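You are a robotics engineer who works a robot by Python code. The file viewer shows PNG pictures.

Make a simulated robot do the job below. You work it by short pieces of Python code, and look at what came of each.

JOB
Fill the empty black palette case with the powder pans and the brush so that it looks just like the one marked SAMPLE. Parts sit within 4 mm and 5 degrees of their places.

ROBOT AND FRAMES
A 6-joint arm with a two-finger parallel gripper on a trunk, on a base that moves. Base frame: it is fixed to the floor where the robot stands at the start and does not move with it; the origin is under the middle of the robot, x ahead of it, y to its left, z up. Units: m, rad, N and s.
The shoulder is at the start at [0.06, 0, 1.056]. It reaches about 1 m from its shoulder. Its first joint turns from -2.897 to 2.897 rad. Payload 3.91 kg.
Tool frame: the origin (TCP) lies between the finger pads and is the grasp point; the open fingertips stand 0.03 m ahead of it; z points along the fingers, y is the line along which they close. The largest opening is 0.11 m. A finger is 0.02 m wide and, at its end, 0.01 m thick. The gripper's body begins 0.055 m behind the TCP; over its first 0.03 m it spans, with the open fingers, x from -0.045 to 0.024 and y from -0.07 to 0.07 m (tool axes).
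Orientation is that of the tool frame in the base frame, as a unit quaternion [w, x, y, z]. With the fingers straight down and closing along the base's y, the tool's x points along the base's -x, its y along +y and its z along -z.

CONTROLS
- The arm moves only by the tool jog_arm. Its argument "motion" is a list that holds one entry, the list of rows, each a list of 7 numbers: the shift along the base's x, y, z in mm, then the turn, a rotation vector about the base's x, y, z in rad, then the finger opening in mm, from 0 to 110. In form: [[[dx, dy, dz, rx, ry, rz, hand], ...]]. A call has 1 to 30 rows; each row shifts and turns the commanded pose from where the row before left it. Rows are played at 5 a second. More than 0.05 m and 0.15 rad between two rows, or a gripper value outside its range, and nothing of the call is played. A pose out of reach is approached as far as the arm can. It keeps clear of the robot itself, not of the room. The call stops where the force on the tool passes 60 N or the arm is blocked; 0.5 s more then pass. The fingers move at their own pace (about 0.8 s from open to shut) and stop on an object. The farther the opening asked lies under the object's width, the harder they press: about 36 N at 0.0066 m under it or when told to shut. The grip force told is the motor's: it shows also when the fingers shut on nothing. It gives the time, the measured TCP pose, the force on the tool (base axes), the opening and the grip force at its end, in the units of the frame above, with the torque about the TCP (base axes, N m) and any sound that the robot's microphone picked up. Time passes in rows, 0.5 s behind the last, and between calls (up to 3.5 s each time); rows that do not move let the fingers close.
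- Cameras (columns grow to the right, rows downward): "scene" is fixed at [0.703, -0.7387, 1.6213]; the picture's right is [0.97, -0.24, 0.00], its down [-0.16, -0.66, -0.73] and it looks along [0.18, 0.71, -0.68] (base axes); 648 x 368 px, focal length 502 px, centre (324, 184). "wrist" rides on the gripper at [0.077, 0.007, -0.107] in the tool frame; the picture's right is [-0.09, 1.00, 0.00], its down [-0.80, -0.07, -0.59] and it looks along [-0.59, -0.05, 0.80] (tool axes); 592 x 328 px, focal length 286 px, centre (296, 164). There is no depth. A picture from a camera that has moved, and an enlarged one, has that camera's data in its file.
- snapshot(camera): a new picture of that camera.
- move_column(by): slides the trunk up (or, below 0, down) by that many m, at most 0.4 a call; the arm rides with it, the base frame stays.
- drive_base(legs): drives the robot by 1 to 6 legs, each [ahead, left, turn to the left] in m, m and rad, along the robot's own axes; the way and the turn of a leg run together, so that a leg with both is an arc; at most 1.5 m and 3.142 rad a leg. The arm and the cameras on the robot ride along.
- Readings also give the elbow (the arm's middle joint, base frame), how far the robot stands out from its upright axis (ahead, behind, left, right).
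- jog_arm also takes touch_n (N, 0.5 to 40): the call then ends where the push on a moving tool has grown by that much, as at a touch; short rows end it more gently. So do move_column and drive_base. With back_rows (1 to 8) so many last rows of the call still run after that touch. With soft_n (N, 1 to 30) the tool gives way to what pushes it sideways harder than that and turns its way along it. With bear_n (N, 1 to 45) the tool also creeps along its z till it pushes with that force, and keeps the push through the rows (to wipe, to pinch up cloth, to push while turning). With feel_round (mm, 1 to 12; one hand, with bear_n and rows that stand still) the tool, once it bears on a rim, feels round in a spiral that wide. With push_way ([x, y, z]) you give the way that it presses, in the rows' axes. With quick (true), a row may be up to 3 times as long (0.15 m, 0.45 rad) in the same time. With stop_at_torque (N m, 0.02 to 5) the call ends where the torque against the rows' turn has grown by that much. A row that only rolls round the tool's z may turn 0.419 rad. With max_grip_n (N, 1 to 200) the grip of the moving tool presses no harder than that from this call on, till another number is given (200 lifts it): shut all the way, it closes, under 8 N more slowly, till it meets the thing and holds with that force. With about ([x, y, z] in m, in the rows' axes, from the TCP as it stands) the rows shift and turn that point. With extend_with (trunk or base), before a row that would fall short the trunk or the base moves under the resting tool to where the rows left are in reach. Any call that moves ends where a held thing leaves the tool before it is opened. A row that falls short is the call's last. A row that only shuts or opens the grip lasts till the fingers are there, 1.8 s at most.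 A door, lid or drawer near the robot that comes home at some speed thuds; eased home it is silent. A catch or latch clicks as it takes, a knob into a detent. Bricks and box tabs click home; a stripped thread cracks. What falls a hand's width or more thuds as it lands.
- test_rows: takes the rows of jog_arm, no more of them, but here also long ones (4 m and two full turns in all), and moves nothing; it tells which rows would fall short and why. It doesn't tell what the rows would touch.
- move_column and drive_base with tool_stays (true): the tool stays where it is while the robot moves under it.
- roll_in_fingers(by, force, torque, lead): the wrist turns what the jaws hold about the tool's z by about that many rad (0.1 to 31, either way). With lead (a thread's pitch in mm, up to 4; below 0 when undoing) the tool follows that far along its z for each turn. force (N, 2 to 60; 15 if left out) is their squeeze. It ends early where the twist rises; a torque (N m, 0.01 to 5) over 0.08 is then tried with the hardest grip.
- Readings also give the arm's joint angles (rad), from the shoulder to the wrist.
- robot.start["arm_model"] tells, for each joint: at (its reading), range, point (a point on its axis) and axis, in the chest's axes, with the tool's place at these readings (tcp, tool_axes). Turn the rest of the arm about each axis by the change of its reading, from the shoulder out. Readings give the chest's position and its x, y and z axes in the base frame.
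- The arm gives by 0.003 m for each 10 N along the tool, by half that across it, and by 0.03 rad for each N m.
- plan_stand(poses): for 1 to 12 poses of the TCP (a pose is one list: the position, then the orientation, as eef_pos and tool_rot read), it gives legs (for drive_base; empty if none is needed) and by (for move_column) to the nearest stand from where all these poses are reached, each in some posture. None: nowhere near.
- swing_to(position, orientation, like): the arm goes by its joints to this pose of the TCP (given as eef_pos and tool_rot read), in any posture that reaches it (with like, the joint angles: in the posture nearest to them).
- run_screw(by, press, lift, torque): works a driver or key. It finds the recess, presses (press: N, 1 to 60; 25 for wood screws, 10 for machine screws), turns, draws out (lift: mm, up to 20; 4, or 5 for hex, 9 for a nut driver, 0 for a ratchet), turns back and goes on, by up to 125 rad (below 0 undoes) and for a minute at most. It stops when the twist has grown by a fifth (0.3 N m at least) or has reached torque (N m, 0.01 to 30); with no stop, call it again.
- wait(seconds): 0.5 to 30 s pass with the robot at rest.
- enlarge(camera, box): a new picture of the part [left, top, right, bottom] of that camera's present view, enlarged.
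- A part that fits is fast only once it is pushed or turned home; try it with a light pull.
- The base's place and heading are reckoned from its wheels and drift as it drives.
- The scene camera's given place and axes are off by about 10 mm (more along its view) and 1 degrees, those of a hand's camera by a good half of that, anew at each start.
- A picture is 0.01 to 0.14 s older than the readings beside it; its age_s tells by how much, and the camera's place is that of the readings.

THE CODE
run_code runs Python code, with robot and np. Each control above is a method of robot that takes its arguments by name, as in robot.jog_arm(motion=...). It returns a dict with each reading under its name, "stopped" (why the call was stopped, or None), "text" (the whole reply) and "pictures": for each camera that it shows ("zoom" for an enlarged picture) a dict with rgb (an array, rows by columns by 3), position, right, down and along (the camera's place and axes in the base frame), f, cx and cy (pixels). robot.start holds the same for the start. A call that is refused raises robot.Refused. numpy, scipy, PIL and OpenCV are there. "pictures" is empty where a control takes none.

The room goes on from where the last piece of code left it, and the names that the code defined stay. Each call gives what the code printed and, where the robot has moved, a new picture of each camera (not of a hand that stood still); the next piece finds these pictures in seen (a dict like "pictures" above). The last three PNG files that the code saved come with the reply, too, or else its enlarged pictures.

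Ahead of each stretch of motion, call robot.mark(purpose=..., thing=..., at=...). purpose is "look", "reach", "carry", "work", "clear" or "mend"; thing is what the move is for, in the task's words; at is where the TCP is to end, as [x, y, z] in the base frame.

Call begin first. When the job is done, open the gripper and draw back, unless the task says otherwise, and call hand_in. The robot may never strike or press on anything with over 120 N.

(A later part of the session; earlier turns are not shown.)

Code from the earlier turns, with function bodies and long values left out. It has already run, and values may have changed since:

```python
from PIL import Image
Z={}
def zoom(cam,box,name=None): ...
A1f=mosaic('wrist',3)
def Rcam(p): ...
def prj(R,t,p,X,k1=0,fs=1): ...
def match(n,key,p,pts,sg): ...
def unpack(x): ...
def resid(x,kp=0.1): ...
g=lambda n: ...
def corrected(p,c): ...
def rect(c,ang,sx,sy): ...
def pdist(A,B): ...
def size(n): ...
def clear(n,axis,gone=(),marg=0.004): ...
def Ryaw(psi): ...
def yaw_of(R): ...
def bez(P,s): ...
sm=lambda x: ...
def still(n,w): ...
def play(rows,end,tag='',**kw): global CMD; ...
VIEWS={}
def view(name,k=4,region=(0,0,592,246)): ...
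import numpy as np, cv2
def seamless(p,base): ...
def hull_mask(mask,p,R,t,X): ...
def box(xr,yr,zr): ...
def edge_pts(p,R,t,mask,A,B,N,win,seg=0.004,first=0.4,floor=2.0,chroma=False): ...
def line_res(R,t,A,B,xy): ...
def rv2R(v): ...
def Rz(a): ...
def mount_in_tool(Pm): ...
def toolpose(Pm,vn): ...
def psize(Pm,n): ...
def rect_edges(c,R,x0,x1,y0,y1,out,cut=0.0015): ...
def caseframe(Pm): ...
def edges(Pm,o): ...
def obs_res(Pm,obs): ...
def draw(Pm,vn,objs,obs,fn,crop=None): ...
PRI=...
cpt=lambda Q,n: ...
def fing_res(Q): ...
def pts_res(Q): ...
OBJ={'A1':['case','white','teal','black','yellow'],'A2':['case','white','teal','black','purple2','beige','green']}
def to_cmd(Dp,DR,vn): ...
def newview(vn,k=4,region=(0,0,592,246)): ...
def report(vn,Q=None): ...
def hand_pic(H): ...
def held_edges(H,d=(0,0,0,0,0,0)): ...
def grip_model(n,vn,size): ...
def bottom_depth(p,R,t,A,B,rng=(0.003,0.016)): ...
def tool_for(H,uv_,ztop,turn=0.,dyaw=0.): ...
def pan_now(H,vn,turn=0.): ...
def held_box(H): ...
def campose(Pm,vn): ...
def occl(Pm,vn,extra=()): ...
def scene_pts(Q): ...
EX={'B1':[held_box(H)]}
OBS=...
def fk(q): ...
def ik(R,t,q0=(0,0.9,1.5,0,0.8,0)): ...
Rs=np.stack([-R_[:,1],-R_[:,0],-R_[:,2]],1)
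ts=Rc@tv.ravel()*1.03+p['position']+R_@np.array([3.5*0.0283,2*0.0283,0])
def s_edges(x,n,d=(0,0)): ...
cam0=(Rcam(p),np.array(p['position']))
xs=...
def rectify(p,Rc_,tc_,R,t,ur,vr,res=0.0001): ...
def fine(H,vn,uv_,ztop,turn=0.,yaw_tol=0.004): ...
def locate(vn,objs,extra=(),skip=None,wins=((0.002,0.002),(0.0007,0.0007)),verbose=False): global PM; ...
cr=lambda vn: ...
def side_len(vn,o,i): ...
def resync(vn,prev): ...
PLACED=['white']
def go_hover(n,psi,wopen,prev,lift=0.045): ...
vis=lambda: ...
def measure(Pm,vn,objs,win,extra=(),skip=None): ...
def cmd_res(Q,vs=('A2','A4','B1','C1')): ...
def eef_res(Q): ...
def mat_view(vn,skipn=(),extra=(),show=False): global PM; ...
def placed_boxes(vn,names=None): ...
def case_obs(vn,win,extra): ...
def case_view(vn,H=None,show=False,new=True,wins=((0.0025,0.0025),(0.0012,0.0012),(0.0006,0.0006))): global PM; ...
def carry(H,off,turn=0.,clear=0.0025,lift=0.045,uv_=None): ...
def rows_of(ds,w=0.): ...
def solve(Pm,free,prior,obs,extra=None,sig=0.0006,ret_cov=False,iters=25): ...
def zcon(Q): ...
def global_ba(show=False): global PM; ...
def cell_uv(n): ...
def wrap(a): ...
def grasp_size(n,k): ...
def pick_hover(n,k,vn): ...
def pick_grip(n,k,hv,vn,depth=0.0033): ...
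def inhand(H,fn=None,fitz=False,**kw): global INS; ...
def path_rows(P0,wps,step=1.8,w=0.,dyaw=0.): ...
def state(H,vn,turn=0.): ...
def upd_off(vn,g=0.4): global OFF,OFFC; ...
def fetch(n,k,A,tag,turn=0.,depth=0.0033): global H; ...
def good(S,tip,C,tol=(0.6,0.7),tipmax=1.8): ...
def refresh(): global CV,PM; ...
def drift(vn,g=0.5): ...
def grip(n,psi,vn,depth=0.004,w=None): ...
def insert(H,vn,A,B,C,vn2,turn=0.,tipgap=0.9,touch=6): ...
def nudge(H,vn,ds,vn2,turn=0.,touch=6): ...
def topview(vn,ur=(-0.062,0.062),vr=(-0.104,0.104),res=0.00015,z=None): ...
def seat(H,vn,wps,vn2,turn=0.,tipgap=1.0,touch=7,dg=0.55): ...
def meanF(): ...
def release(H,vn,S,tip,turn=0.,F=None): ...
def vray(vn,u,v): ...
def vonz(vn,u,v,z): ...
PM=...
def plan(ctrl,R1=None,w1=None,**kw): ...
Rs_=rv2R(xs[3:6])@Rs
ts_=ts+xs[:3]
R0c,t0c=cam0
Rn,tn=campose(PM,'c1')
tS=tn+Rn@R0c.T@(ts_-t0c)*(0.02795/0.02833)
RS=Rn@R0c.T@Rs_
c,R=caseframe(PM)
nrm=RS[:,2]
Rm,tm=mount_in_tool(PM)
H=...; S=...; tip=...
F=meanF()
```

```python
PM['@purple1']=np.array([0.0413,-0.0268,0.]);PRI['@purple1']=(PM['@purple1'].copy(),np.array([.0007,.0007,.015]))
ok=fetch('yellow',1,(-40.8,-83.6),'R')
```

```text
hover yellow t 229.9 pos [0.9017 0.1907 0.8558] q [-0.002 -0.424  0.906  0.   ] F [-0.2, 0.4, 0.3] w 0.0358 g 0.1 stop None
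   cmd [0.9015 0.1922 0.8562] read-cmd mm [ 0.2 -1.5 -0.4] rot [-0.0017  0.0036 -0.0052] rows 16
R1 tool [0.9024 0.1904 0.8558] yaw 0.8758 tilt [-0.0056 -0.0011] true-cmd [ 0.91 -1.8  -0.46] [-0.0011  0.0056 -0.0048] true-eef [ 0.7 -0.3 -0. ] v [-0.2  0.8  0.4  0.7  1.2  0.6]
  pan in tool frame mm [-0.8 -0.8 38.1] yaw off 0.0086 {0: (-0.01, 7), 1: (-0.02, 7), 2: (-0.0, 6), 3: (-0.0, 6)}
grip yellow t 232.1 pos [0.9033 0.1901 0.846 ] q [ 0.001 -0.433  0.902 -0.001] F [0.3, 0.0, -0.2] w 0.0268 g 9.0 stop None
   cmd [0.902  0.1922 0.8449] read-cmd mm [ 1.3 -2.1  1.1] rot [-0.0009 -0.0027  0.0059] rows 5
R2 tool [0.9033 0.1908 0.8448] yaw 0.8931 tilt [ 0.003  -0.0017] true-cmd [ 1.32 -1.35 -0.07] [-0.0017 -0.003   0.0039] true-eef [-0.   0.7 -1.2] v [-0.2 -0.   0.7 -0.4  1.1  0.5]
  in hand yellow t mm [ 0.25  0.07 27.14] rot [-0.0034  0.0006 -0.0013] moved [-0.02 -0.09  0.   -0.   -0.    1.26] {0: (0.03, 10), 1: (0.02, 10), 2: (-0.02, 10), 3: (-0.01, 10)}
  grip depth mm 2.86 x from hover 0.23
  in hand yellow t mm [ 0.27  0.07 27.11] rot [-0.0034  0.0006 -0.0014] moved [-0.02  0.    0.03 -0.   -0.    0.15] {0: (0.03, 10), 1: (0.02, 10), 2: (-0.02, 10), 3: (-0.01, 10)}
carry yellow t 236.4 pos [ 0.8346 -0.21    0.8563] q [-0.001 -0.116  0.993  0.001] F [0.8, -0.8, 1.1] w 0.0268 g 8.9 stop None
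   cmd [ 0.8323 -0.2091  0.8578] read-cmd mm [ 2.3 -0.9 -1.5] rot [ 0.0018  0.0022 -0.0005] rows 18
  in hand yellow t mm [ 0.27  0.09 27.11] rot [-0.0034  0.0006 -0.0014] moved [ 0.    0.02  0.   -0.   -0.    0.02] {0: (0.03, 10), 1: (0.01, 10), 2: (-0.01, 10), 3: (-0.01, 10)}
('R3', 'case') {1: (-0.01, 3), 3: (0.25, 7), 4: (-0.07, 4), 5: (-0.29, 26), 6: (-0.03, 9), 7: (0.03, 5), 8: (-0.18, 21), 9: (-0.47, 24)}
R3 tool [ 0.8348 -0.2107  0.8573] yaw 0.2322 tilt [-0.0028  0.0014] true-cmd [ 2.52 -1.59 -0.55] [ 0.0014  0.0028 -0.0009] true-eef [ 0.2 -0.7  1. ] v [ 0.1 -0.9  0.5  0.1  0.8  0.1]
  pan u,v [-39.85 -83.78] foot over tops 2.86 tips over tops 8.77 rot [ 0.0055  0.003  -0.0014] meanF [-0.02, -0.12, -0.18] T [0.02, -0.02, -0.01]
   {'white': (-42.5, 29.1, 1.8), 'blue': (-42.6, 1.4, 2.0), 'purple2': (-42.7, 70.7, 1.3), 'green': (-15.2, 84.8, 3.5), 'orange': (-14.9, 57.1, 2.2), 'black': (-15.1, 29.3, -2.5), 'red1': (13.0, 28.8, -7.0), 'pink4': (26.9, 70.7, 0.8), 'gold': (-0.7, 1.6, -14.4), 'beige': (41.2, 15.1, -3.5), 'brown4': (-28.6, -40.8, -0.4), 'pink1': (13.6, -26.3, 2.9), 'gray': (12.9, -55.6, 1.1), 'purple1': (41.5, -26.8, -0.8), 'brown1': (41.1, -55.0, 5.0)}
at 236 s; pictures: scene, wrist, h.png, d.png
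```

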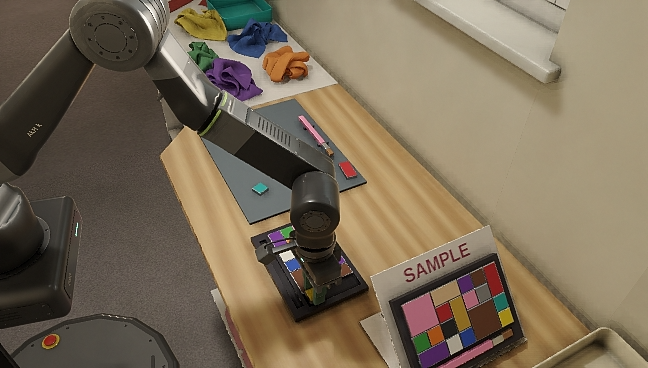

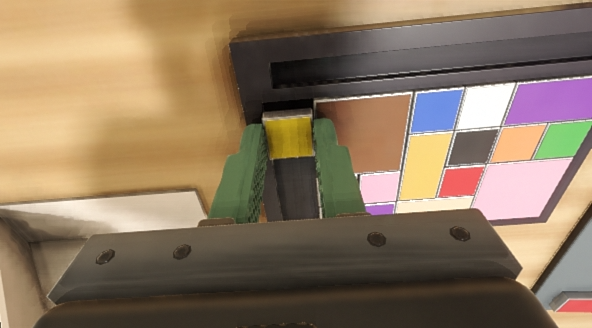

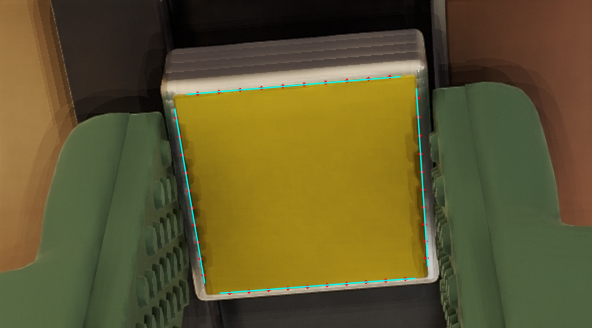

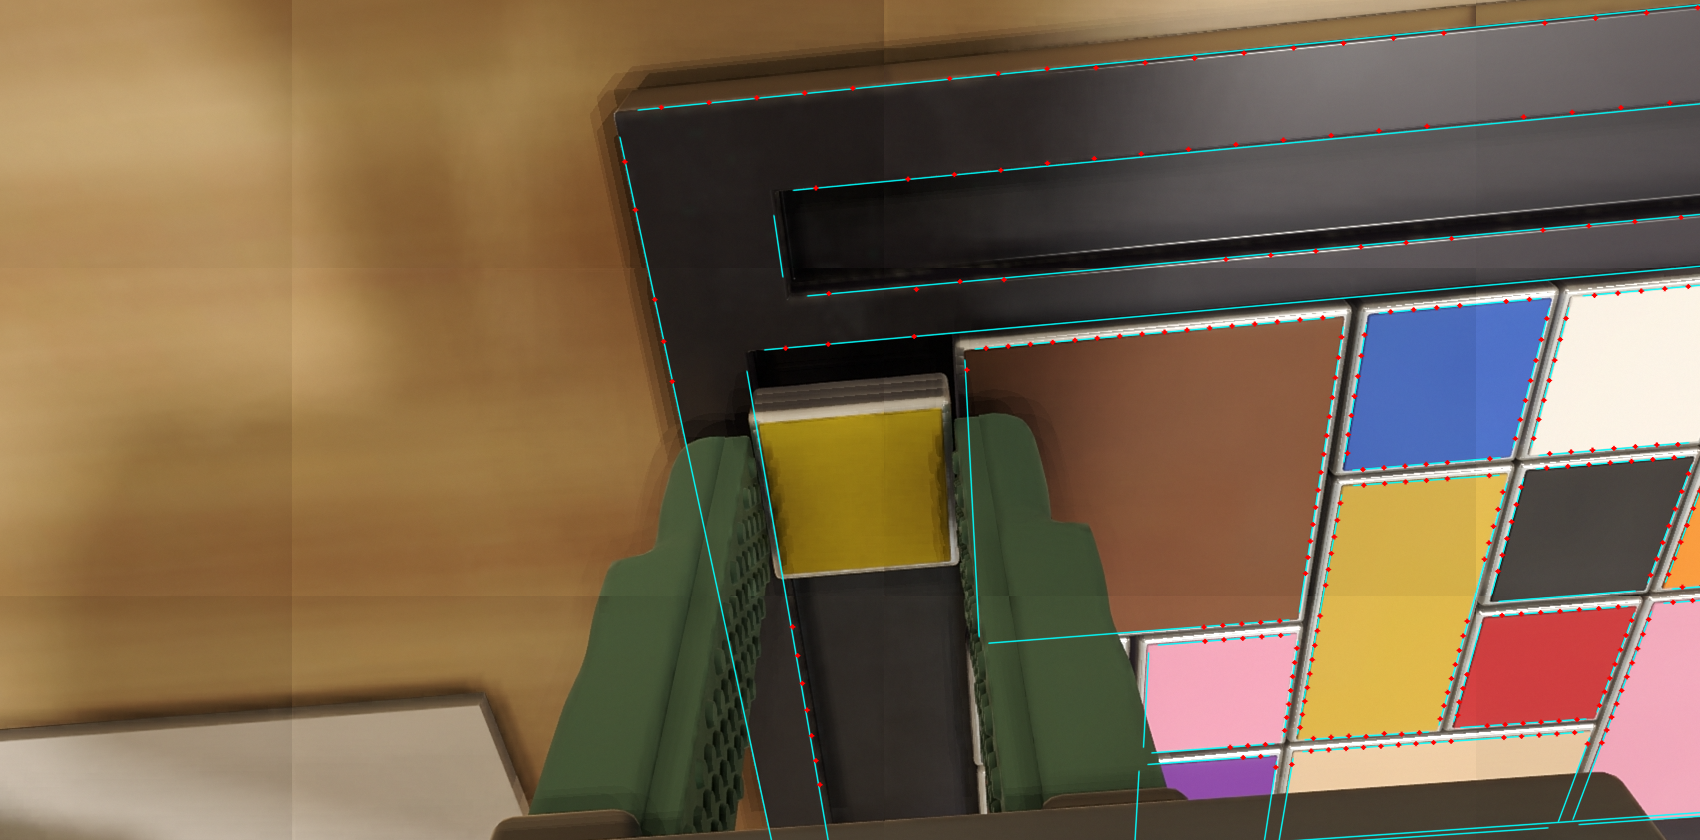

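```python
H,S,tip=seat(H,'R3',[(-40.4,-83.6,0.9),(-40.6,-83.5,-1.3),(-40.7,-83.1,-2.2,1),(-40.9,-83.0,-3.8,1),(-41.6,-83.0,None,1),(-42.4,-83.0,None,1),(-43.0,-83.0,None,1)],'R4',dg=0.4)
F=meanF();print(F)
if good(S,tip,(-42.3,-83.4),(0.8,1.2),2.0):
    F[0]=F[0] if F[0]>2.5 else 0
    ob=release(H,'R5',S,tip,F=F)
```

```text
pan u,v [-39.85 -83.78] foot over tops 2.86 tips over tops 8.77 rot [ 0.0055  0.003  -0.0014] meanF [-0.02, -0.12, -0.18] T [0.02, -0.02, -0.01]
insert yellow t 238.8 pos [ 0.8316 -0.2098  0.8496] q [ 0.    -0.116  0.993  0.001] F [2.6, 0.4, -0.7] w 0.0268 g 9.3 stop None
   cmd [ 0.8294 -0.2091  0.85  ] read-cmd mm [ 2.2 -0.7 -0.4] rot [ 0.002   0.0002 -0.0005] rows 11
  in hand yellow t mm [ 0.27  0.09 27.11] rot [-0.0034  0.0005 -0.0016] moved [-0.   -0.    0.   -0.   -0.    0.13] {0: (0.03, 10), 1: (0.01, 10), 2: (-0.02, 10), 3: (-0.01, 10)}
('R4', 'case') {3: (0.27, 4), 4: (-0.11, 3), 5: (-0.37, 26), 6: (-0.02, 9), 7: (0.02, 4), 8: (-0.26, 21), 9: (-0.39, 24)}
R4 tool [ 0.8316 -0.2099  0.85  ] yaw 0.2331 tilt [-0.0018  0.002 ] true-cmd [ 2.23 -0.83  0.02] [0.002  0.0018 0.    ] true-eef [-0.  -0.1  0.4] v [-0.3  0.2 -0.5 -0.6  1.2 -0.7]
  pan u,v [-42.77 -82.29] foot over tops -4.38 tips over tops 1.53 rot [ 0.0058  0.0018 -0.0003] meanF [2.16, -0.49, -0.08] T [0.03, -0.08, 0.03]
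   {'white': (-42.5, 29.1, 0.9), 'blue': (-42.6, 1.4, 2.4), 'purple2': (-42.6, 70.7, -0.3), 'green': (-15.1, 84.5, 10.8), 'orange': (-14.9, 57.1, 0.9), 'black': (-15.1, 29.3, -3.0), 'red1': (13.0, 28.8, -7.0), 'pink4': (27.0, 70.7, 1.1), 'gold': (-0.7, 1.6, -6.7), 'beige': (41.2, 15.1, -3.5), 'brown4': (-28.6, -40.8, -0.6), 'pink1': (13.5, -26.3, 3.1), 'gray': (12.9, -55.6, 1.1), 'purple1': (41.5, -26.8, -0.8), 'brown1': (41.1, -55.0, 5.0)}
[ 1.9865 -0.9795 -0.08  ]
  ease [ 0.   -0.59  0.  ]
release yellow t 240.1 pos [ 0.8315 -0.2104  0.8508] q [ 0.    -0.116  0.993  0.001] F [-0.4, -0.6, -0.6] w 0.0318 g 0.0 stop None
   cmd [ 0.8295 -0.2097  0.85  ] read-cmd mm [ 2.  -0.7  0.8] rot [ 0.002   0.0002 -0.0005] rows 5
('R5', 'case') {3: (0.05, 6), 4: (0.01, 3), 5: (-0.04, 25), 6: (0.0, 8), 7: (0.06, 4), 8: (0.03, 15), 9: (-0.94, 23)}
R5 tool [ 0.8304 -0.2119  0.8501] yaw 0.2313 tilt [0.001  0.0039] true-cmd [ 0.88 -2.23  0.14] [ 0.0039 -0.001  -0.0019] true-eef [-1.1 -1.5 -0.7] v [-0.2  0.2 -0.1 -0.5 -0.1 -1.5]
('R5', 'case') {3: (0.07, 9), 4: (-0.11, 3), 5: (-0.09, 25), 6: (-0.06, 9), 7: (0.03, 4), 8: (-0.08, 21), 9: (-0.41, 12)}
R5 tool [ 0.8304 -0.2118  0.8503] yaw 0.2306 tilt [-0.0014  0.0035] true-cmd [ 0.88 -2.18  0.26] [ 0.0035  0.0014 -0.0025] true-eef [-1.1 -1.4 -0.5] v [ 0.   0.3  0.2 -0.9  2.3 -2.1]
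  placed yellow [-43.22 -82.77  -5.51] nominal [-42. -84.] {0: (0.03, 6), 1: (0.02, 6), 2: (-0.22, 7), 3: (-0.16, 7)}
   {'white': (-42.9, 29.1, -0.7), 'blue': (-43.1, 1.4, 0.8), 'purple2': (-42.9, 70.8, -2.9), 'green': (-15.3, 84.7, 4.8), 'orange': (-15.2, 57.1, -0.6), 'black': (-15.4, 29.2, -5.1), 'red1': (12.6, 28.7, -9.4), 'pink4': (26.8, 70.6, 0.1), 'gold': (-1.1, 1.5, -8.8), 'beige': (41.2, 15.1, -3.5), 'brown4': (-29.2, -40.8, -3.5), 'pink1': (13.1, -26.4, 1.8), 'gray': (12.9, -55.8, -2.5), 'purple1': (41.5, -26.8, -0.8), 'brown1': (41.1, -55.0, 5.0), 'yellow': (-43.2, -82.8, -5.5)}
at 240 s; pictures: scene, wrist, wz1.png, top.png
```

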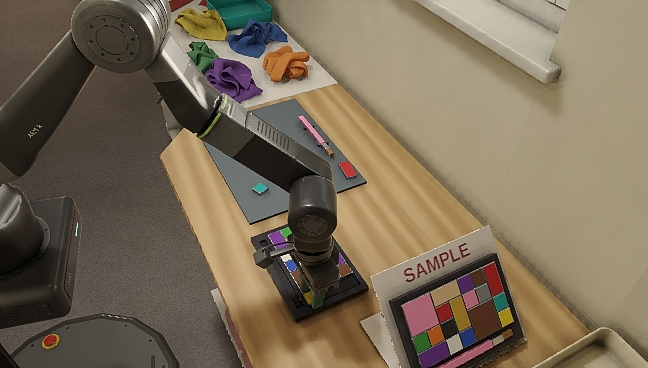

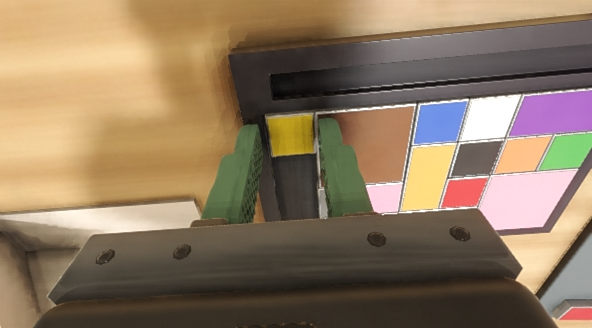

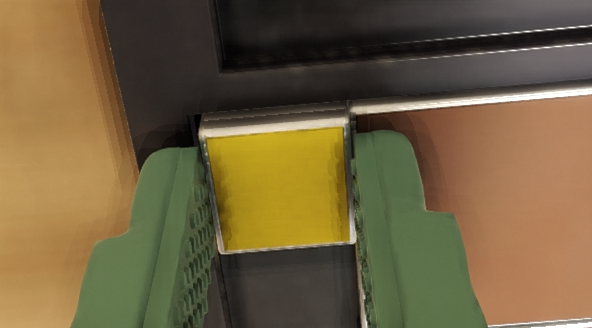

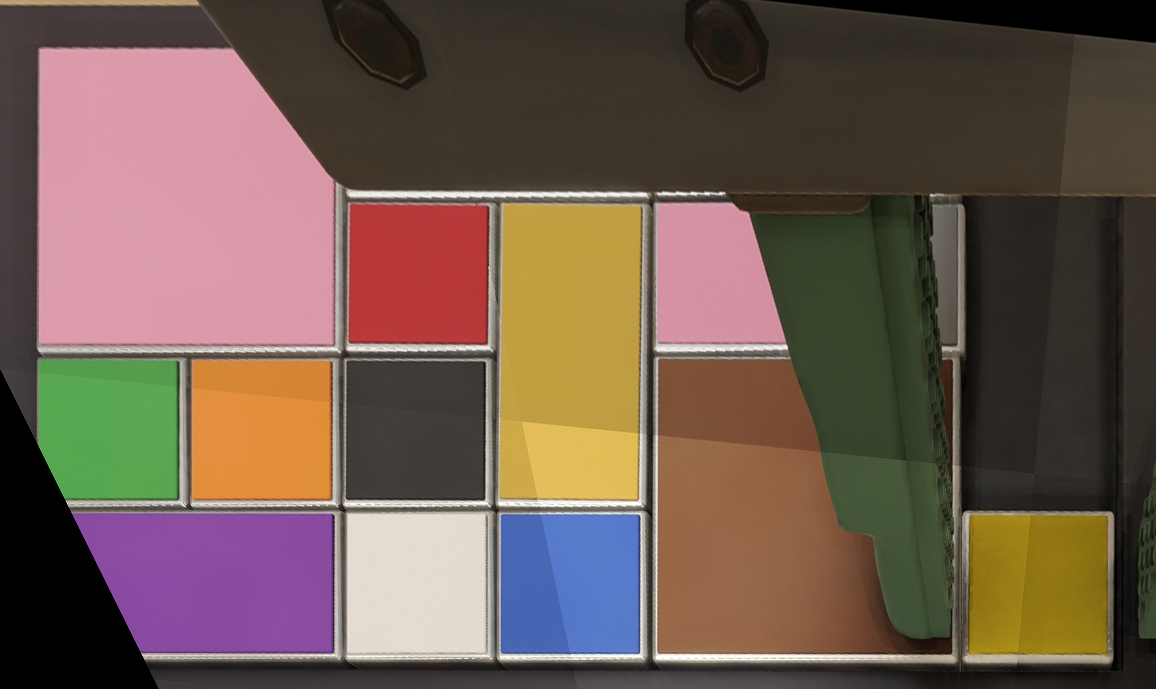

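```python
REF={'white':(-42.5,29.1,1),'blue':(-42.6,1.4,2),'purple2':(-42.6,70.5,0),'green':(-15.1,84.4,0),'orange':(-15.0,56.9,1),'black':(-15.1,29.3,-3),'red1':(13.0,28.8,-7),'pink4':(26.9,70.6,0),'gold':(-0.8,1.5,-9),'beige':(41.2,15.1,-3.5),'brown4':(-28.6,-40.8,0),'pink1':(13.3,-26.5,0),'gray':(12.9,-55.6,1),'purple1':(41.5,-26.8,-1),'brown1':(41.1,-55.0,5),'yellow':(-42.6,-82.8,-3)}
def set_ref():
    for m,q in REF.items():PM['@'+m]=np.array(q)/1000;PRI['@'+m]=(PM['@'+m].copy(),np.array([.0004,.0004,.01]))
set_ref()
def case_view(vn,H=None,show=False,new=True,wins=((0.0025,0.0025),(0.0012,0.0012),(0.0009,0.0009),(0.0006,0.0006))):
    global PM
    if new:newview(vn)
    extra=[held_box(H)] if H else []
    for j,win in enumerate(wins):
        ob=case_obs(vn,win,extra)
        if win[0]>0.002: ob=[o for o in ob if o[1]=='case' and o[2] in (2,3,4,6,7)] +[o for o in ob if o[1] in('@brown4','@purple2','@blue','@green','@red1','@gold','@orange','@purple1')]
        sn=sorted({o[1] for o in ob}-{'case'})
        PM=solve(PM,['v_'+vn]+(sn if win[0]<0.0011 else []),PRI,ob)
    OBS[vn]=ob;EX[vn]=extra;OBJ[vn]=['case']+sn
    for k,v in obs_res(PM,ob).items():
        if show or max([abs(a) for a,b in v.values() if b>1]+[0])>0.45:print(k,v)
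    report(vn);return ob
ob=case_view('R5',new=False);print({m:tuple(float(v) for v in (PM['@'+m]*1000).round(1)) for m in PLACED})
ok=fetch('teal',0,(-13.7,-84.0),'T')
```

```text
('R5', 'case') {1: (-0.46, 1), 3: (0.15, 7), 4: (-0.07, 3), 5: (-0.13, 25), 6: (-0.04, 9), 7: (0.05, 5), 8: (-0.01, 21), 9: (-0.63, 23)}
R5 tool [ 0.8308 -0.2117  0.8502] yaw 0.2321 tilt [-0.0014  0.0032] true-cmd [ 1.27 -2.06  0.23] [ 0.0032  0.0014 -0.001 ] true-eef [-0.7 -1.3 -0.6] v [ 0.4  0.3  0.2 -1.2  2.3 -0.7]
{'white': (-42.7, 29.1, 0.2), 'blue': (-42.8, 1.4, 2.0), 'purple2': (-42.8, 70.7, -1.3), 'green': (-15.2, 84.7, 4.0), 'orange': (-15.0, 57.1, 0.8), 'black': (-15.2, 29.2, -3.6), 'red1': (12.8, 28.7, -8.0), 'pink4': (26.9, 70.6, 0.9), 'gold': (-0.9, 1.5, -7.7), 'beige': (41.2, 15.1, -3.5), 'brown4': (-28.9, -40.8, -1.9), 'pink1': (13.3, -26.4, 3.1), 'gray': (12.9, -55.7, -0.8), 'purple1': (41.5, -26.8, -1.0), 'brown1': (41.1, -55.0, 5.0), 'yellow': (-42.8, -82.8, -3.3)}
hover teal t 244.8 pos [0.7836 0.1104 0.8551] q [-0.002 -0.297  0.955  0.001] F [0.0, -0.8, 0.4] w 0.0398 g 0.1 stop None
   cmd [0.7824 0.1106 0.856 ] read-cmd mm [ 1.2 -0.2 -0.9] rot [ 0.0007  0.0044 -0.0005] rows 15
T1 tool [0.7839 0.1094 0.8554] yaw 0.5995 tilt [-0.0067  0.0001] true-cmd [ 1.56 -1.19 -0.59] [ 0.0001  0.0067 -0.004 ] true-eef [ 0.3 -1.   0.3] v [-0.3  0.6 -0.1  0.5  0.6  0.6]
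  pan in tool frame mm [ 0.  -0.6 37.7] yaw off 0.003 {0: (0.02, 6), 1: (0.01, 6), 2: (0.01, 7), 3: (-0.0, 7)}
grip teal t 247.3 pos [0.7838 0.11   0.8445] q [ 0.001 -0.298  0.954  0.001] F [0.8, -0.8, 1.1] w 0.0268 g 8.0 stop None
   cmd [0.7825 0.1103 0.8448] read-cmd mm [ 1.3 -0.3 -0.3] rot [ 0.0025 -0.0013  0.002 ] rows 5
T2 tool [0.7839 0.1098 0.8446] yaw 0.6052 tilt [-0.0002  0.0021] true-cmd [ 1.38 -0.56 -0.24] [0.0021 0.0002 0.0017] true-eef [ 0.1 -0.2  0.1] v [-0.  -0.2 -0.2 -0.3  0.2 -0.1]
  in hand teal t mm [-0.74  0.03 26.88] rot [ 0.0018  0.0011 -0.0015] moved [ 1.15 -0.13  0.   -0.   -0.    1.52] {0: (0.07, 10), 1: (0.04, 10), 2: (0.01, 10), 3: (0.02, 10)}
  grip depth mm 3.12 x from hover 0.41
  in hand teal t mm [-0.63  0.04 26.67] rot [ 0.0018  0.0011 -0.0014] moved [-0.11  0.01  0.21  0.   -0.   -0.1 ] {0: (0.04, 10), 1: (0.03, 10), 2: (-0.01, 10), 3: (0.0, 10)}
carry teal t 251.1 pos [ 0.8598 -0.2069  0.8574] q [-0.001 -0.118  0.993  0.001] F [-0.1, 0.1, 1.0] w 0.0268 g 7.9 stop None
   cmd [ 0.8578 -0.2037  0.8573] read-cmd mm [ 2.  -3.2  0.1] rot [0.0018 0.0022 0.0034] rows 15
  in hand teal t mm [-0.63  0.07 26.67] rot [ 0.0018  0.0011 -0.0006] moved [-0.01  0.03  0.   -0.   -0.   -0.77] {0: (0.04, 10), 1: (0.03, 10), 2: (0.01, 10), 3: (0.0, 10)}
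('T3', 'case') {0: (0.03, 2), 3: (0.24, 9), 4: (-0.03, 8), 6: (-0.05, 5), 7: (-0.0, 8), 8: (-0.51, 23), 9: (-0.0, 3), 11: (-0.12, 1)}
T3 tool [ 0.8597 -0.2066  0.8573] yaw 0.2354 tilt [-0.0011  0.0042] true-cmd [ 1.88 -2.9   0.06] [0.0042 0.0011 0.0023] true-eef [-0.1  0.3 -0.1] v [-0.1 -1.   1.1 -0.6  1.1 -2.2]
  pan u,v [-13.72 -85.54] foot over tops 3.38 tips over tops 8.85 rot [0.0025 0.0012 0.001 ] meanF [-0.2, -0.02, -0.02] T [-0.01, -0.02, -0.01]
   {'white': (-42.5, 29.1, 2.0), 'blue': (-42.6, 1.3, 0.8), 'purple2': (-42.7, 70.6, -1.2), 'green': (-15.1, 84.6, 4.3), 'orange': (-15.0, 57.0, 4.5), 'black': (-15.1, 29.2, -2.7), 'red1': (13.0, 28.7, -8.0), 'pink4': (26.9, 70.6, -0.3), 'gold': (-1.0, 1.5, -6.1), 'beige': (41.1, 15.0, -4.5), 'brown4': (-28.6, -40.8, -0.6), 'pink1': (13.5, -26.4, 1.6), 'gray': (12.9, -55.7, -0.8), 'purple1': (41.4, -26.9, -0.2), 'brown1': (41.1, -55.0, 5.0), 'yellow': (-42.7, -82.7, -0.0)}
at 251 s; pictures: scene, wrist, h.png, d.png
```

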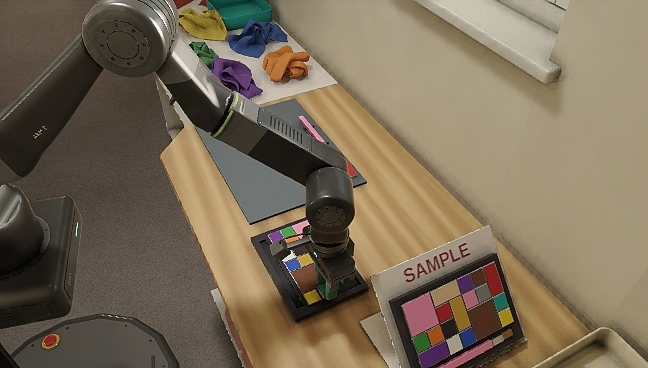

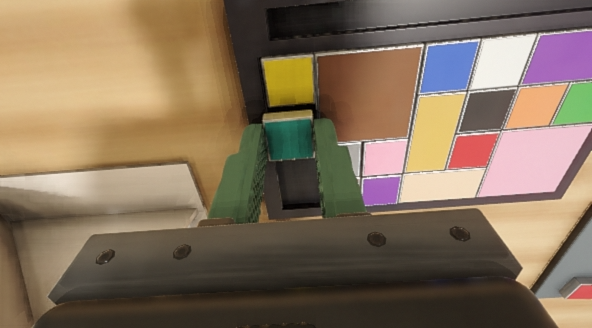

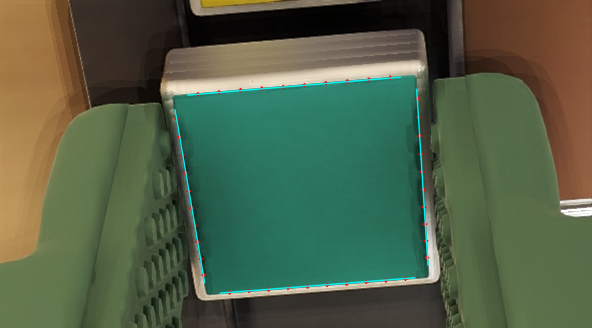

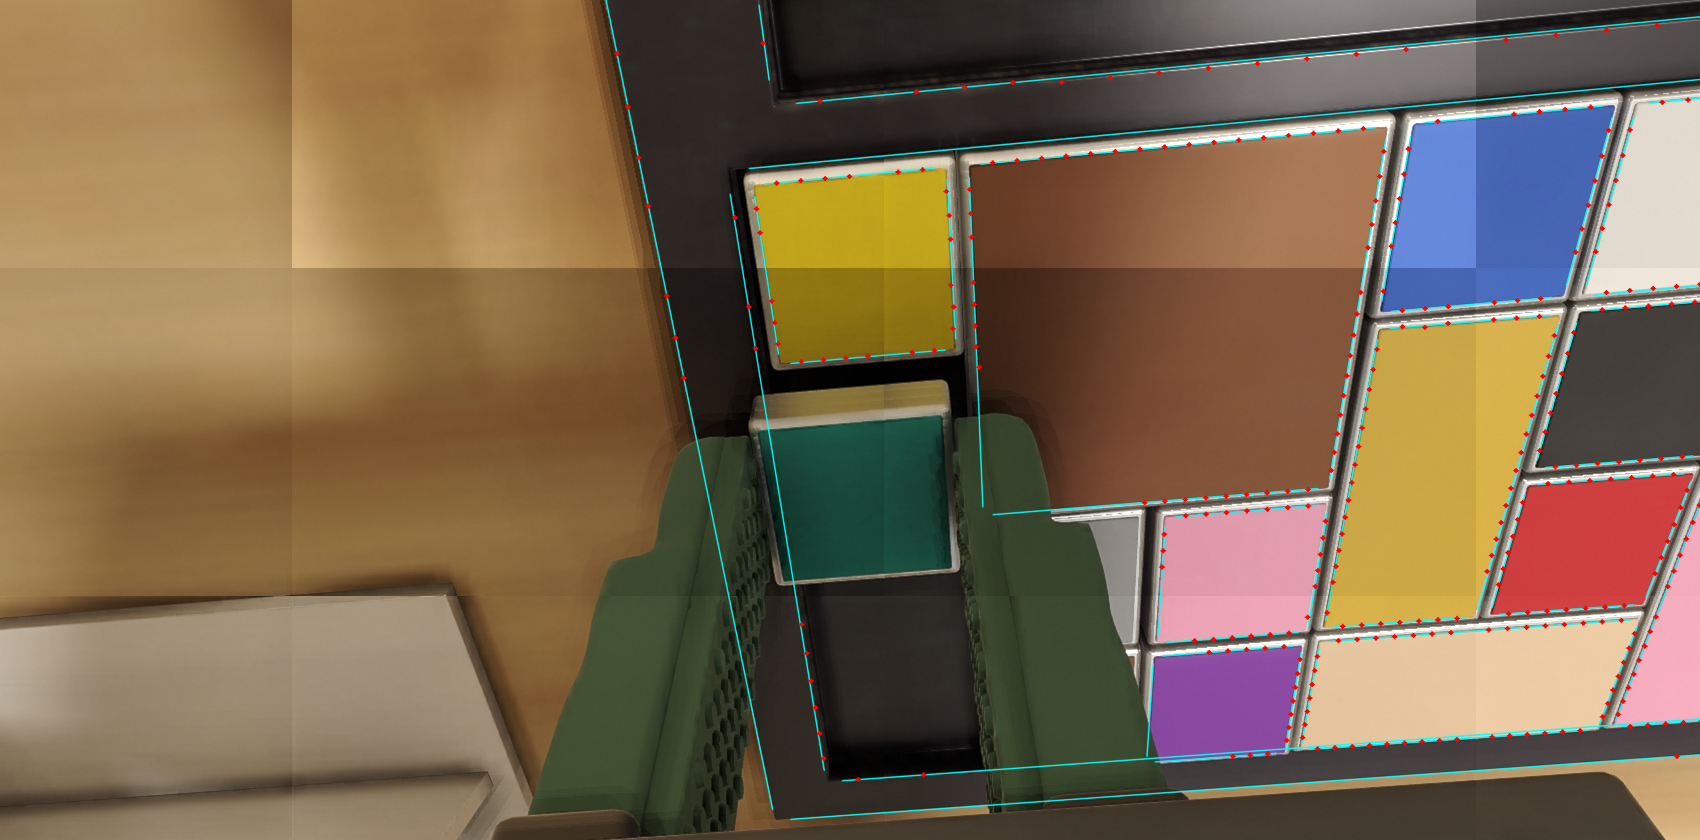

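```python
H,S,tip=seat(H,'T3',[(-13.8,-85.0,0.9),(-13.8,-84.8,-0.6,1),(-13.9,-84.5,-1.5,1),(-14.3,-83.8,-1.7,1),(-14.5,-83.6,-2.3,1),(-14.7,-83.6,-3.8,1),(-15.1,-83.6,None,1),(-15.4,-83.6,None,1)],'T4',dg=0.4)
F=meanF();print(F)
if good(S,tip,(-14.8,-83.4),(0.8,1.2),2.0):
    F[0]=F[0] if F[0]>2.5 else 0
    ob=release(H,'T5',S,tip,F=F)
```

```text
pan u,v [-13.72 -85.54] foot over tops 3.38 tips over tops 8.85 rot [0.0025 0.0012 0.001 ] meanF [-0.2, -0.02, -0.02] T [-0.01, -0.02, -0.01]
insert teal t 253.5 pos [ 0.8584 -0.2052  0.8494] q [ 0.    -0.118  0.993  0.002] F [1.8, 0.1, -0.3] w 0.0268 g 7.5 stop None
   cmd [ 0.8558 -0.2027  0.8495] read-cmd mm [ 2.6 -2.5 -0.1] rot [0.004  0.0005 0.0034] rows 11
  in hand teal t mm [-0.63  0.06 26.67] rot [ 0.0018  0.0011 -0.0005] moved [ 0.01 -0.    0.    0.   -0.   -0.16] {0: (0.05, 10), 1: (0.03, 10), 2: (0.01, 10), 3: (0.0, 10)}
T4 tool [ 0.858  -0.2049  0.849 ] yaw 0.2352 tilt [-0.0014  0.0042] true-cmd [ 2.14 -2.24 -0.5 ] [0.0042 0.0014 0.0021] true-eef [-0.4  0.3 -0.4] v [-0.2 -0.8 -0.8 -0.8  1.1  0.1]
  pan u,v [-15.   -83.52] foot over tops -4.92 tips over tops 0.55 rot [0.0025 0.0015 0.0007] meanF [0.78, 0.51, 0.12] T [-0.01, -0.01, -0.01]
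   {'white': (-42.5, 29.1, 1.1), 'blue': (-42.6, 1.4, 0.4), 'purple2': (-42.6, 70.3, -1.0), 'green': (-15.0, 84.3, 1.7), 'orange': (-14.9, 57.1, 1.6), 'black': (-15.1, 29.2, -3.1), 'red1': (13.0, 28.7, -8.5), 'pink4': (27.0, 70.6, -0.8), 'gold': (-0.8, 1.6, -11.5), 'beige': (41.1, 15.0, -5.7), 'brown4': (-28.6, -40.8, -0.6), 'pink1': (13.5, -26.4, 1.2), 'gray': (12.9, -55.7, -0.8), 'purple1': (41.4, -26.9, -0.5), 'brown1': (41.1, -55.0, 5.0), 'yellow': (-42.7, -82.6, 2.8)}
[0.8773 0.3143 0.12  ]
release teal t 254.7 pos [ 0.8572 -0.2048  0.8494] q [-0.001 -0.118  0.993  0.002] F [-0.5, 0.4, 1.0] w 0.0321 g 0.0 stop None
   cmd [ 0.8558 -0.2027  0.8495] read-cmd mm [ 1.4 -2.1 -0.1] rot [0.0037 0.0025 0.0034] rows 3
T5 tool [ 0.8569 -0.205   0.8492] yaw 0.2352 tilt [-0.0021  0.0048] true-cmd [ 1.06 -2.33 -0.38] [0.0048 0.0021 0.0021] true-eef [-0.3 -0.2 -0.2] v [-0.4  0.2 -0.3  0.7  2.2 -0.7]
('T5', 'case') {3: (0.22, 9), 4: (-0.03, 7), 6: (-0.05, 5), 7: (-0.0, 8), 8: (-0.52, 22), 9: (-0.24, 10), 11: (-0.12, 1)}
T5 tool [ 0.8569 -0.205   0.8491] yaw 0.2354 tilt [-0.002  0.005] true-cmd [ 1.07 -2.33 -0.44] [0.005  0.002  0.0023] true-eef [-0.3 -0.2 -0.3] v [-0.4  0.1 -0.4  0.9  2.1 -0.5]
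  placed teal [-13.78 -83.79  16.36] nominal [-14. -84.] {0: (0.0, 6), 1: (0.0, 6), 2: (-0.02, 7), 3: (-0.01, 7)}
   {'white': (-42.5, 29.1, 2.0), 'blue': (-42.6, 1.3, 0.7), 'purple2': (-42.6, 70.6, -0.6), 'green': (-15.1, 84.6, 3.1), 'orange': (-14.9, 57.0, 3.1), 'black': (-15.1, 29.2, -2.8), 'red1': (13.0, 28.7, -8.2), 'pink4': (26.9, 70.6, 0.1), 'gold': (-1.0, 1.5, -11.2), 'beige': (41.1, 15.0, -4.3), 'brown4': (-28.6, -40.8, -0.6), 'pink1': (13.4, -26.4, 1.1), 'gray': (12.9, -55.7, 0.2), 'purple1': (41.4, -26.9, 0.2), 'brown1': (41.1, -55.1, 4.7), 'yellow': (-42.6, -82.6, -0.1), 'teal': (-13.8, -83.8, 16.4)}
at 255 s; pictures: scene, wrist, wz1.png, top.png
```

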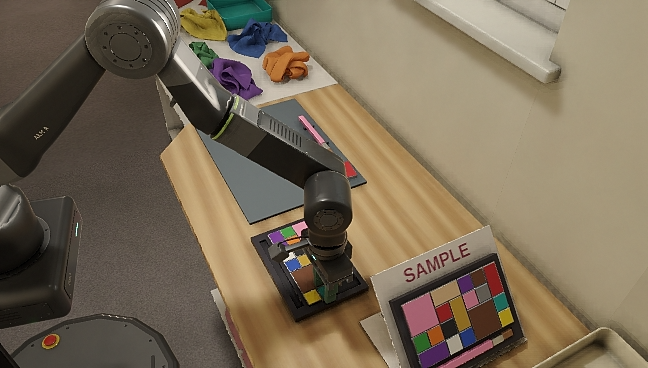

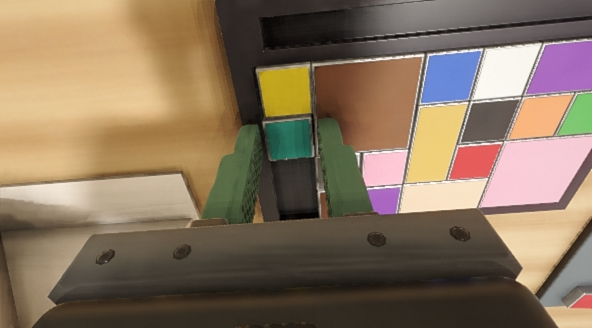

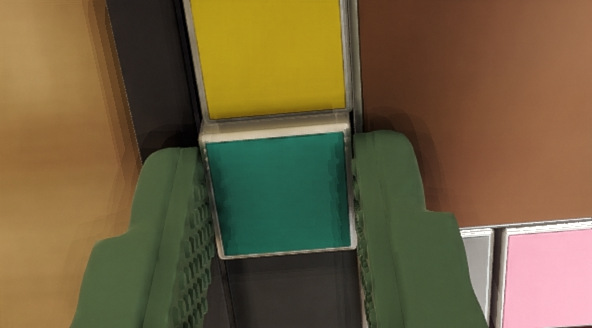

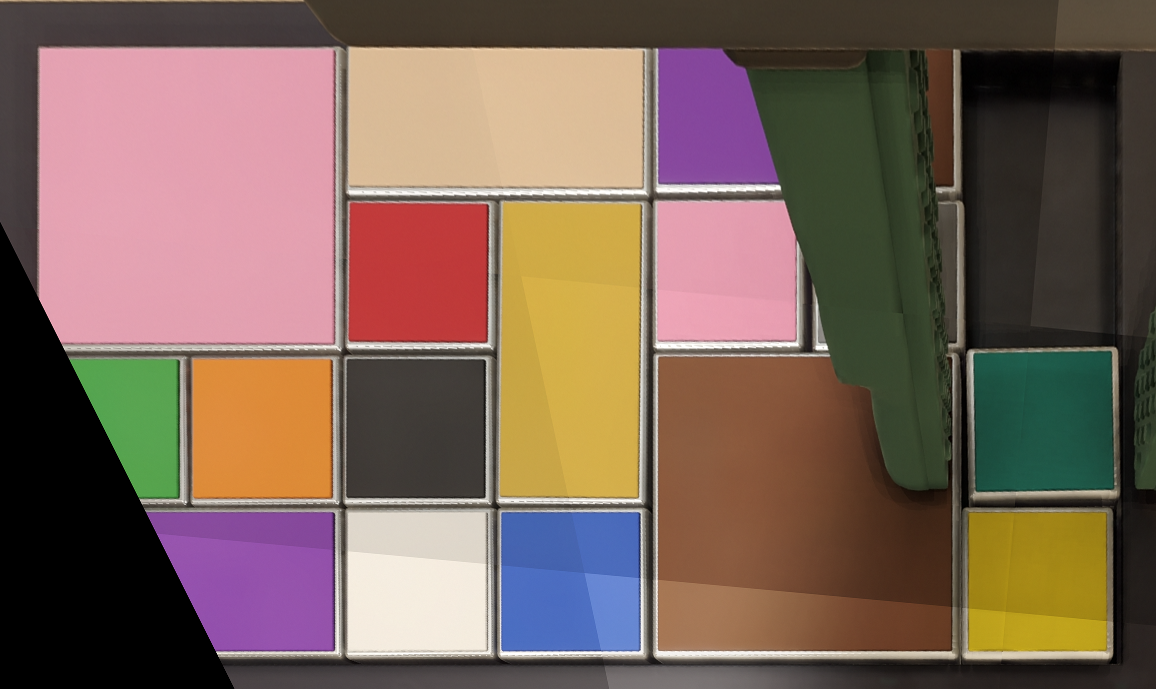

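```python
import inspect
r=robot.snapshot(camera='scene')
Image.fromarray(r['pictures']['scene']['rgb']).resize((1296,736),Image.LANCZOS).save('sc.png')
zoom('scene',[240,90,240+216,90+123],'sz')
print(list(VIEWS.keys()))
```

```text
['A1', 'A2', 'A3', 'A4', 'B1', 'c1', 'c2', 'm1', 'm2', 'm3', 'm4', 'B2', 'B3', 'B4', 'B5', 'B6', 'C1', 'C2', 'D1', 'D2', 'D3', 'D4', 'D5', 'E1', 'E2', 'E3', 'E4', 'E5', 'E6', 'F1', 'F2', 'F3', 'F4', 'F5', 'G1', 'G2', 'G3', 'G4', 'G5', 'G6', 'G7', 'H1', 'H2', 'H3', 'H4', 'H5', 'I1', 'I2', 'I3', 'I4', 'I5', 'J1', 'J2', 'J3', 'J4', 'J5', 'J6', 'K1', 'K2', 'K3', 'K4', 'K5', 'L1', 'L2', 'L3', 'L4', 'L5', 'M1', 'M2', 'M3', 'M4', 'M5', 'N1', 'N2', 'N3', 'N4', 'N5', 'O1', 'O2', 'O3', 'O4', 'O5', 'P1', 'P2', 'P3', 'P4', 'P5', 'sample', 'Q1', 'Q2', 'Q3', 'Q4', 'Q5', 'R1', 'R2', 'R3', 'R4', 'R5', 'T1', 'T2', 'T3', 'T4', 'T5']
at 255 s; pictures: sc.png, sz.png
```

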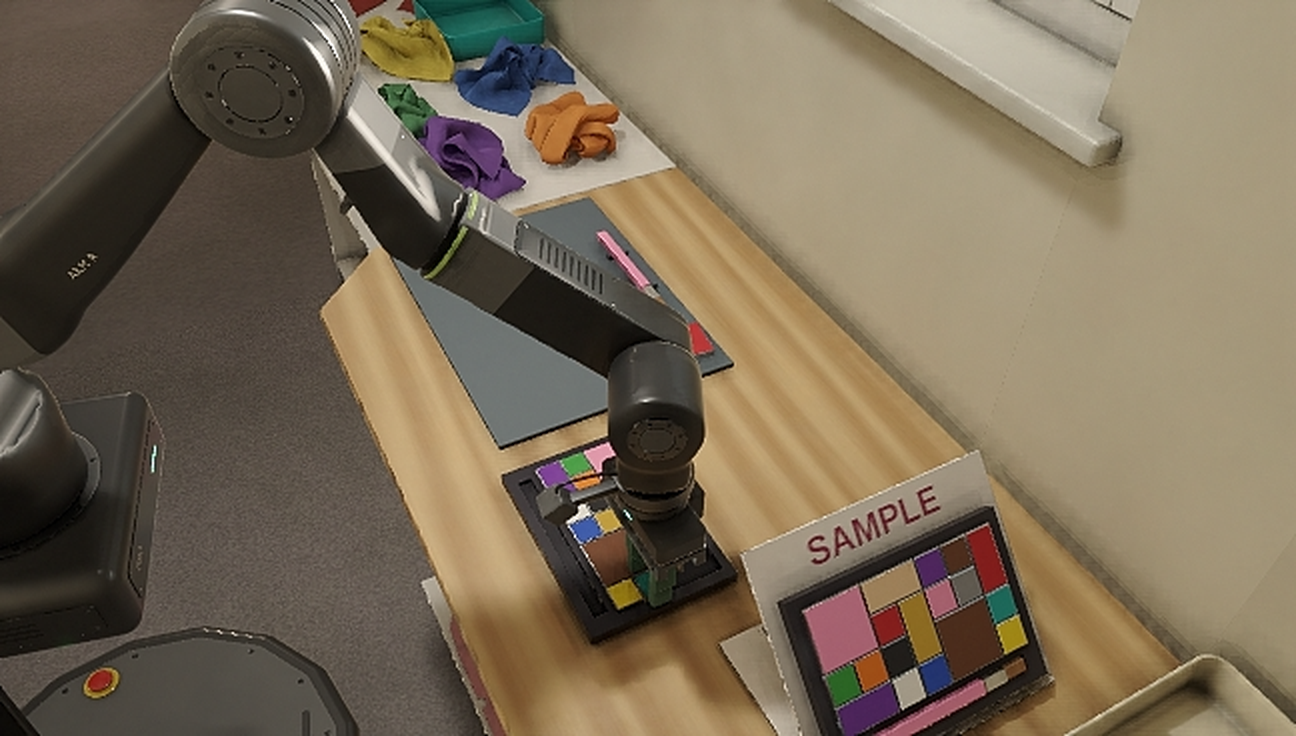

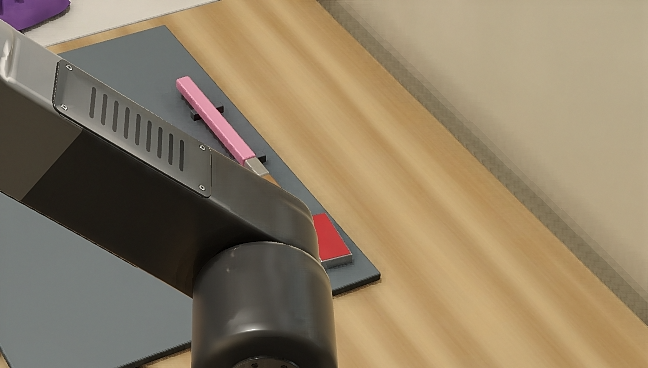

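```python
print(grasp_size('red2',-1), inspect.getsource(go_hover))
STEEP=False
ok=fetch('red2',-1,(29.0,-84.5),'U');print(ok)
```

```text
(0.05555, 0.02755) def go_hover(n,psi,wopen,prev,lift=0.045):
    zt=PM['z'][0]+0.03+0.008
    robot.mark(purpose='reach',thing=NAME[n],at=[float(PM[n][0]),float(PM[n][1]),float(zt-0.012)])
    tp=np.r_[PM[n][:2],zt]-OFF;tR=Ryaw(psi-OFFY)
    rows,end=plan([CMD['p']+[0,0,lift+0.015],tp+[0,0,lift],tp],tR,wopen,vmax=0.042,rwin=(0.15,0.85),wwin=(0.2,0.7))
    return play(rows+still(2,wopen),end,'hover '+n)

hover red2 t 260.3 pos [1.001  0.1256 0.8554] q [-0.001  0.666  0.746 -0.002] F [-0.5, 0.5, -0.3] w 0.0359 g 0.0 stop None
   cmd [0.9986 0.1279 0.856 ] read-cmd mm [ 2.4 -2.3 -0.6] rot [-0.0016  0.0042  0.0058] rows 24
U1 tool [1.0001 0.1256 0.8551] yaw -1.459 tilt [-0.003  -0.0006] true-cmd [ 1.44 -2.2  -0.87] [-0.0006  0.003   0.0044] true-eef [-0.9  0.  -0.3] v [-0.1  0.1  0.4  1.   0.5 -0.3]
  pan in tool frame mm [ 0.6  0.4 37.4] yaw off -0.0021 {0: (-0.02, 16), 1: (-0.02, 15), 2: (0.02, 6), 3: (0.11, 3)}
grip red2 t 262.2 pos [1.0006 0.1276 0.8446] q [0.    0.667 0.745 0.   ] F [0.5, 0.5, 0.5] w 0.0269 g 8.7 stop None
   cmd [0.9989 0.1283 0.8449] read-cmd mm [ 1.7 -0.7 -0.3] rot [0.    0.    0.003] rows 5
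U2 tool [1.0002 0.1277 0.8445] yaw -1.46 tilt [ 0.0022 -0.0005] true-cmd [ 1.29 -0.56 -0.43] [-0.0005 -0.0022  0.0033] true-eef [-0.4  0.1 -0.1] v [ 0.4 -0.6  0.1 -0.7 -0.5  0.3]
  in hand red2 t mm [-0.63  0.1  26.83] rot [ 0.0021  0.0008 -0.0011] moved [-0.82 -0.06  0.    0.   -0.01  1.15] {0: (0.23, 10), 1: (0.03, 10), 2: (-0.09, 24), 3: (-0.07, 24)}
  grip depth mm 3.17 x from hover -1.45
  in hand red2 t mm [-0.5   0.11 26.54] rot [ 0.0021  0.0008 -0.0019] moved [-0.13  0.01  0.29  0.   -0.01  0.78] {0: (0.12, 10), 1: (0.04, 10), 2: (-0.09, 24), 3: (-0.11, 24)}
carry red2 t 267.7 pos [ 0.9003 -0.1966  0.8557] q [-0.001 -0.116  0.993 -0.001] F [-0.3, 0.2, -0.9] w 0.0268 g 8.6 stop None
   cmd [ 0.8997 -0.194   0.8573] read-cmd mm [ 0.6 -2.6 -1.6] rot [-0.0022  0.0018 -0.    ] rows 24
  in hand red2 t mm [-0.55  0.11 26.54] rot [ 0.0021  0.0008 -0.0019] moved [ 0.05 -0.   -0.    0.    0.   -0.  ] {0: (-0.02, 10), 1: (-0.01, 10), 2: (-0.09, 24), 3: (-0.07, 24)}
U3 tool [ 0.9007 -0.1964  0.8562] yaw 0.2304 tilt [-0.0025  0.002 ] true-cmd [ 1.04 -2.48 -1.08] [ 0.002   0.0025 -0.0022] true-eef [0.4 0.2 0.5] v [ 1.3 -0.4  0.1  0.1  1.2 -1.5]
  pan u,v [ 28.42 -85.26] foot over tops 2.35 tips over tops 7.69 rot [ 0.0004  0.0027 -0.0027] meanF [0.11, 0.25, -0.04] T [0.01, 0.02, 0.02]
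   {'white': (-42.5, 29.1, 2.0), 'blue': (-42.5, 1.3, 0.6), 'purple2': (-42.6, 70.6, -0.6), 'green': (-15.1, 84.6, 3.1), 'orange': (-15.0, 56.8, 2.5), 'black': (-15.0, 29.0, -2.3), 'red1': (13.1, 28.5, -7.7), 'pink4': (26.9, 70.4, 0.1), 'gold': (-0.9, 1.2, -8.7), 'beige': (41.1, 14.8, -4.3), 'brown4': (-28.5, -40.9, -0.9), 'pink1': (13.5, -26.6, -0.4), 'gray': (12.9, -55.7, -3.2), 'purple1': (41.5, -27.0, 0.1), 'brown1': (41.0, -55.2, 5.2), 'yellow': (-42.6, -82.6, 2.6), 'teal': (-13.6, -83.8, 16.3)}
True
at 268 s; pictures: scene, wrist, h.png, d.png
```

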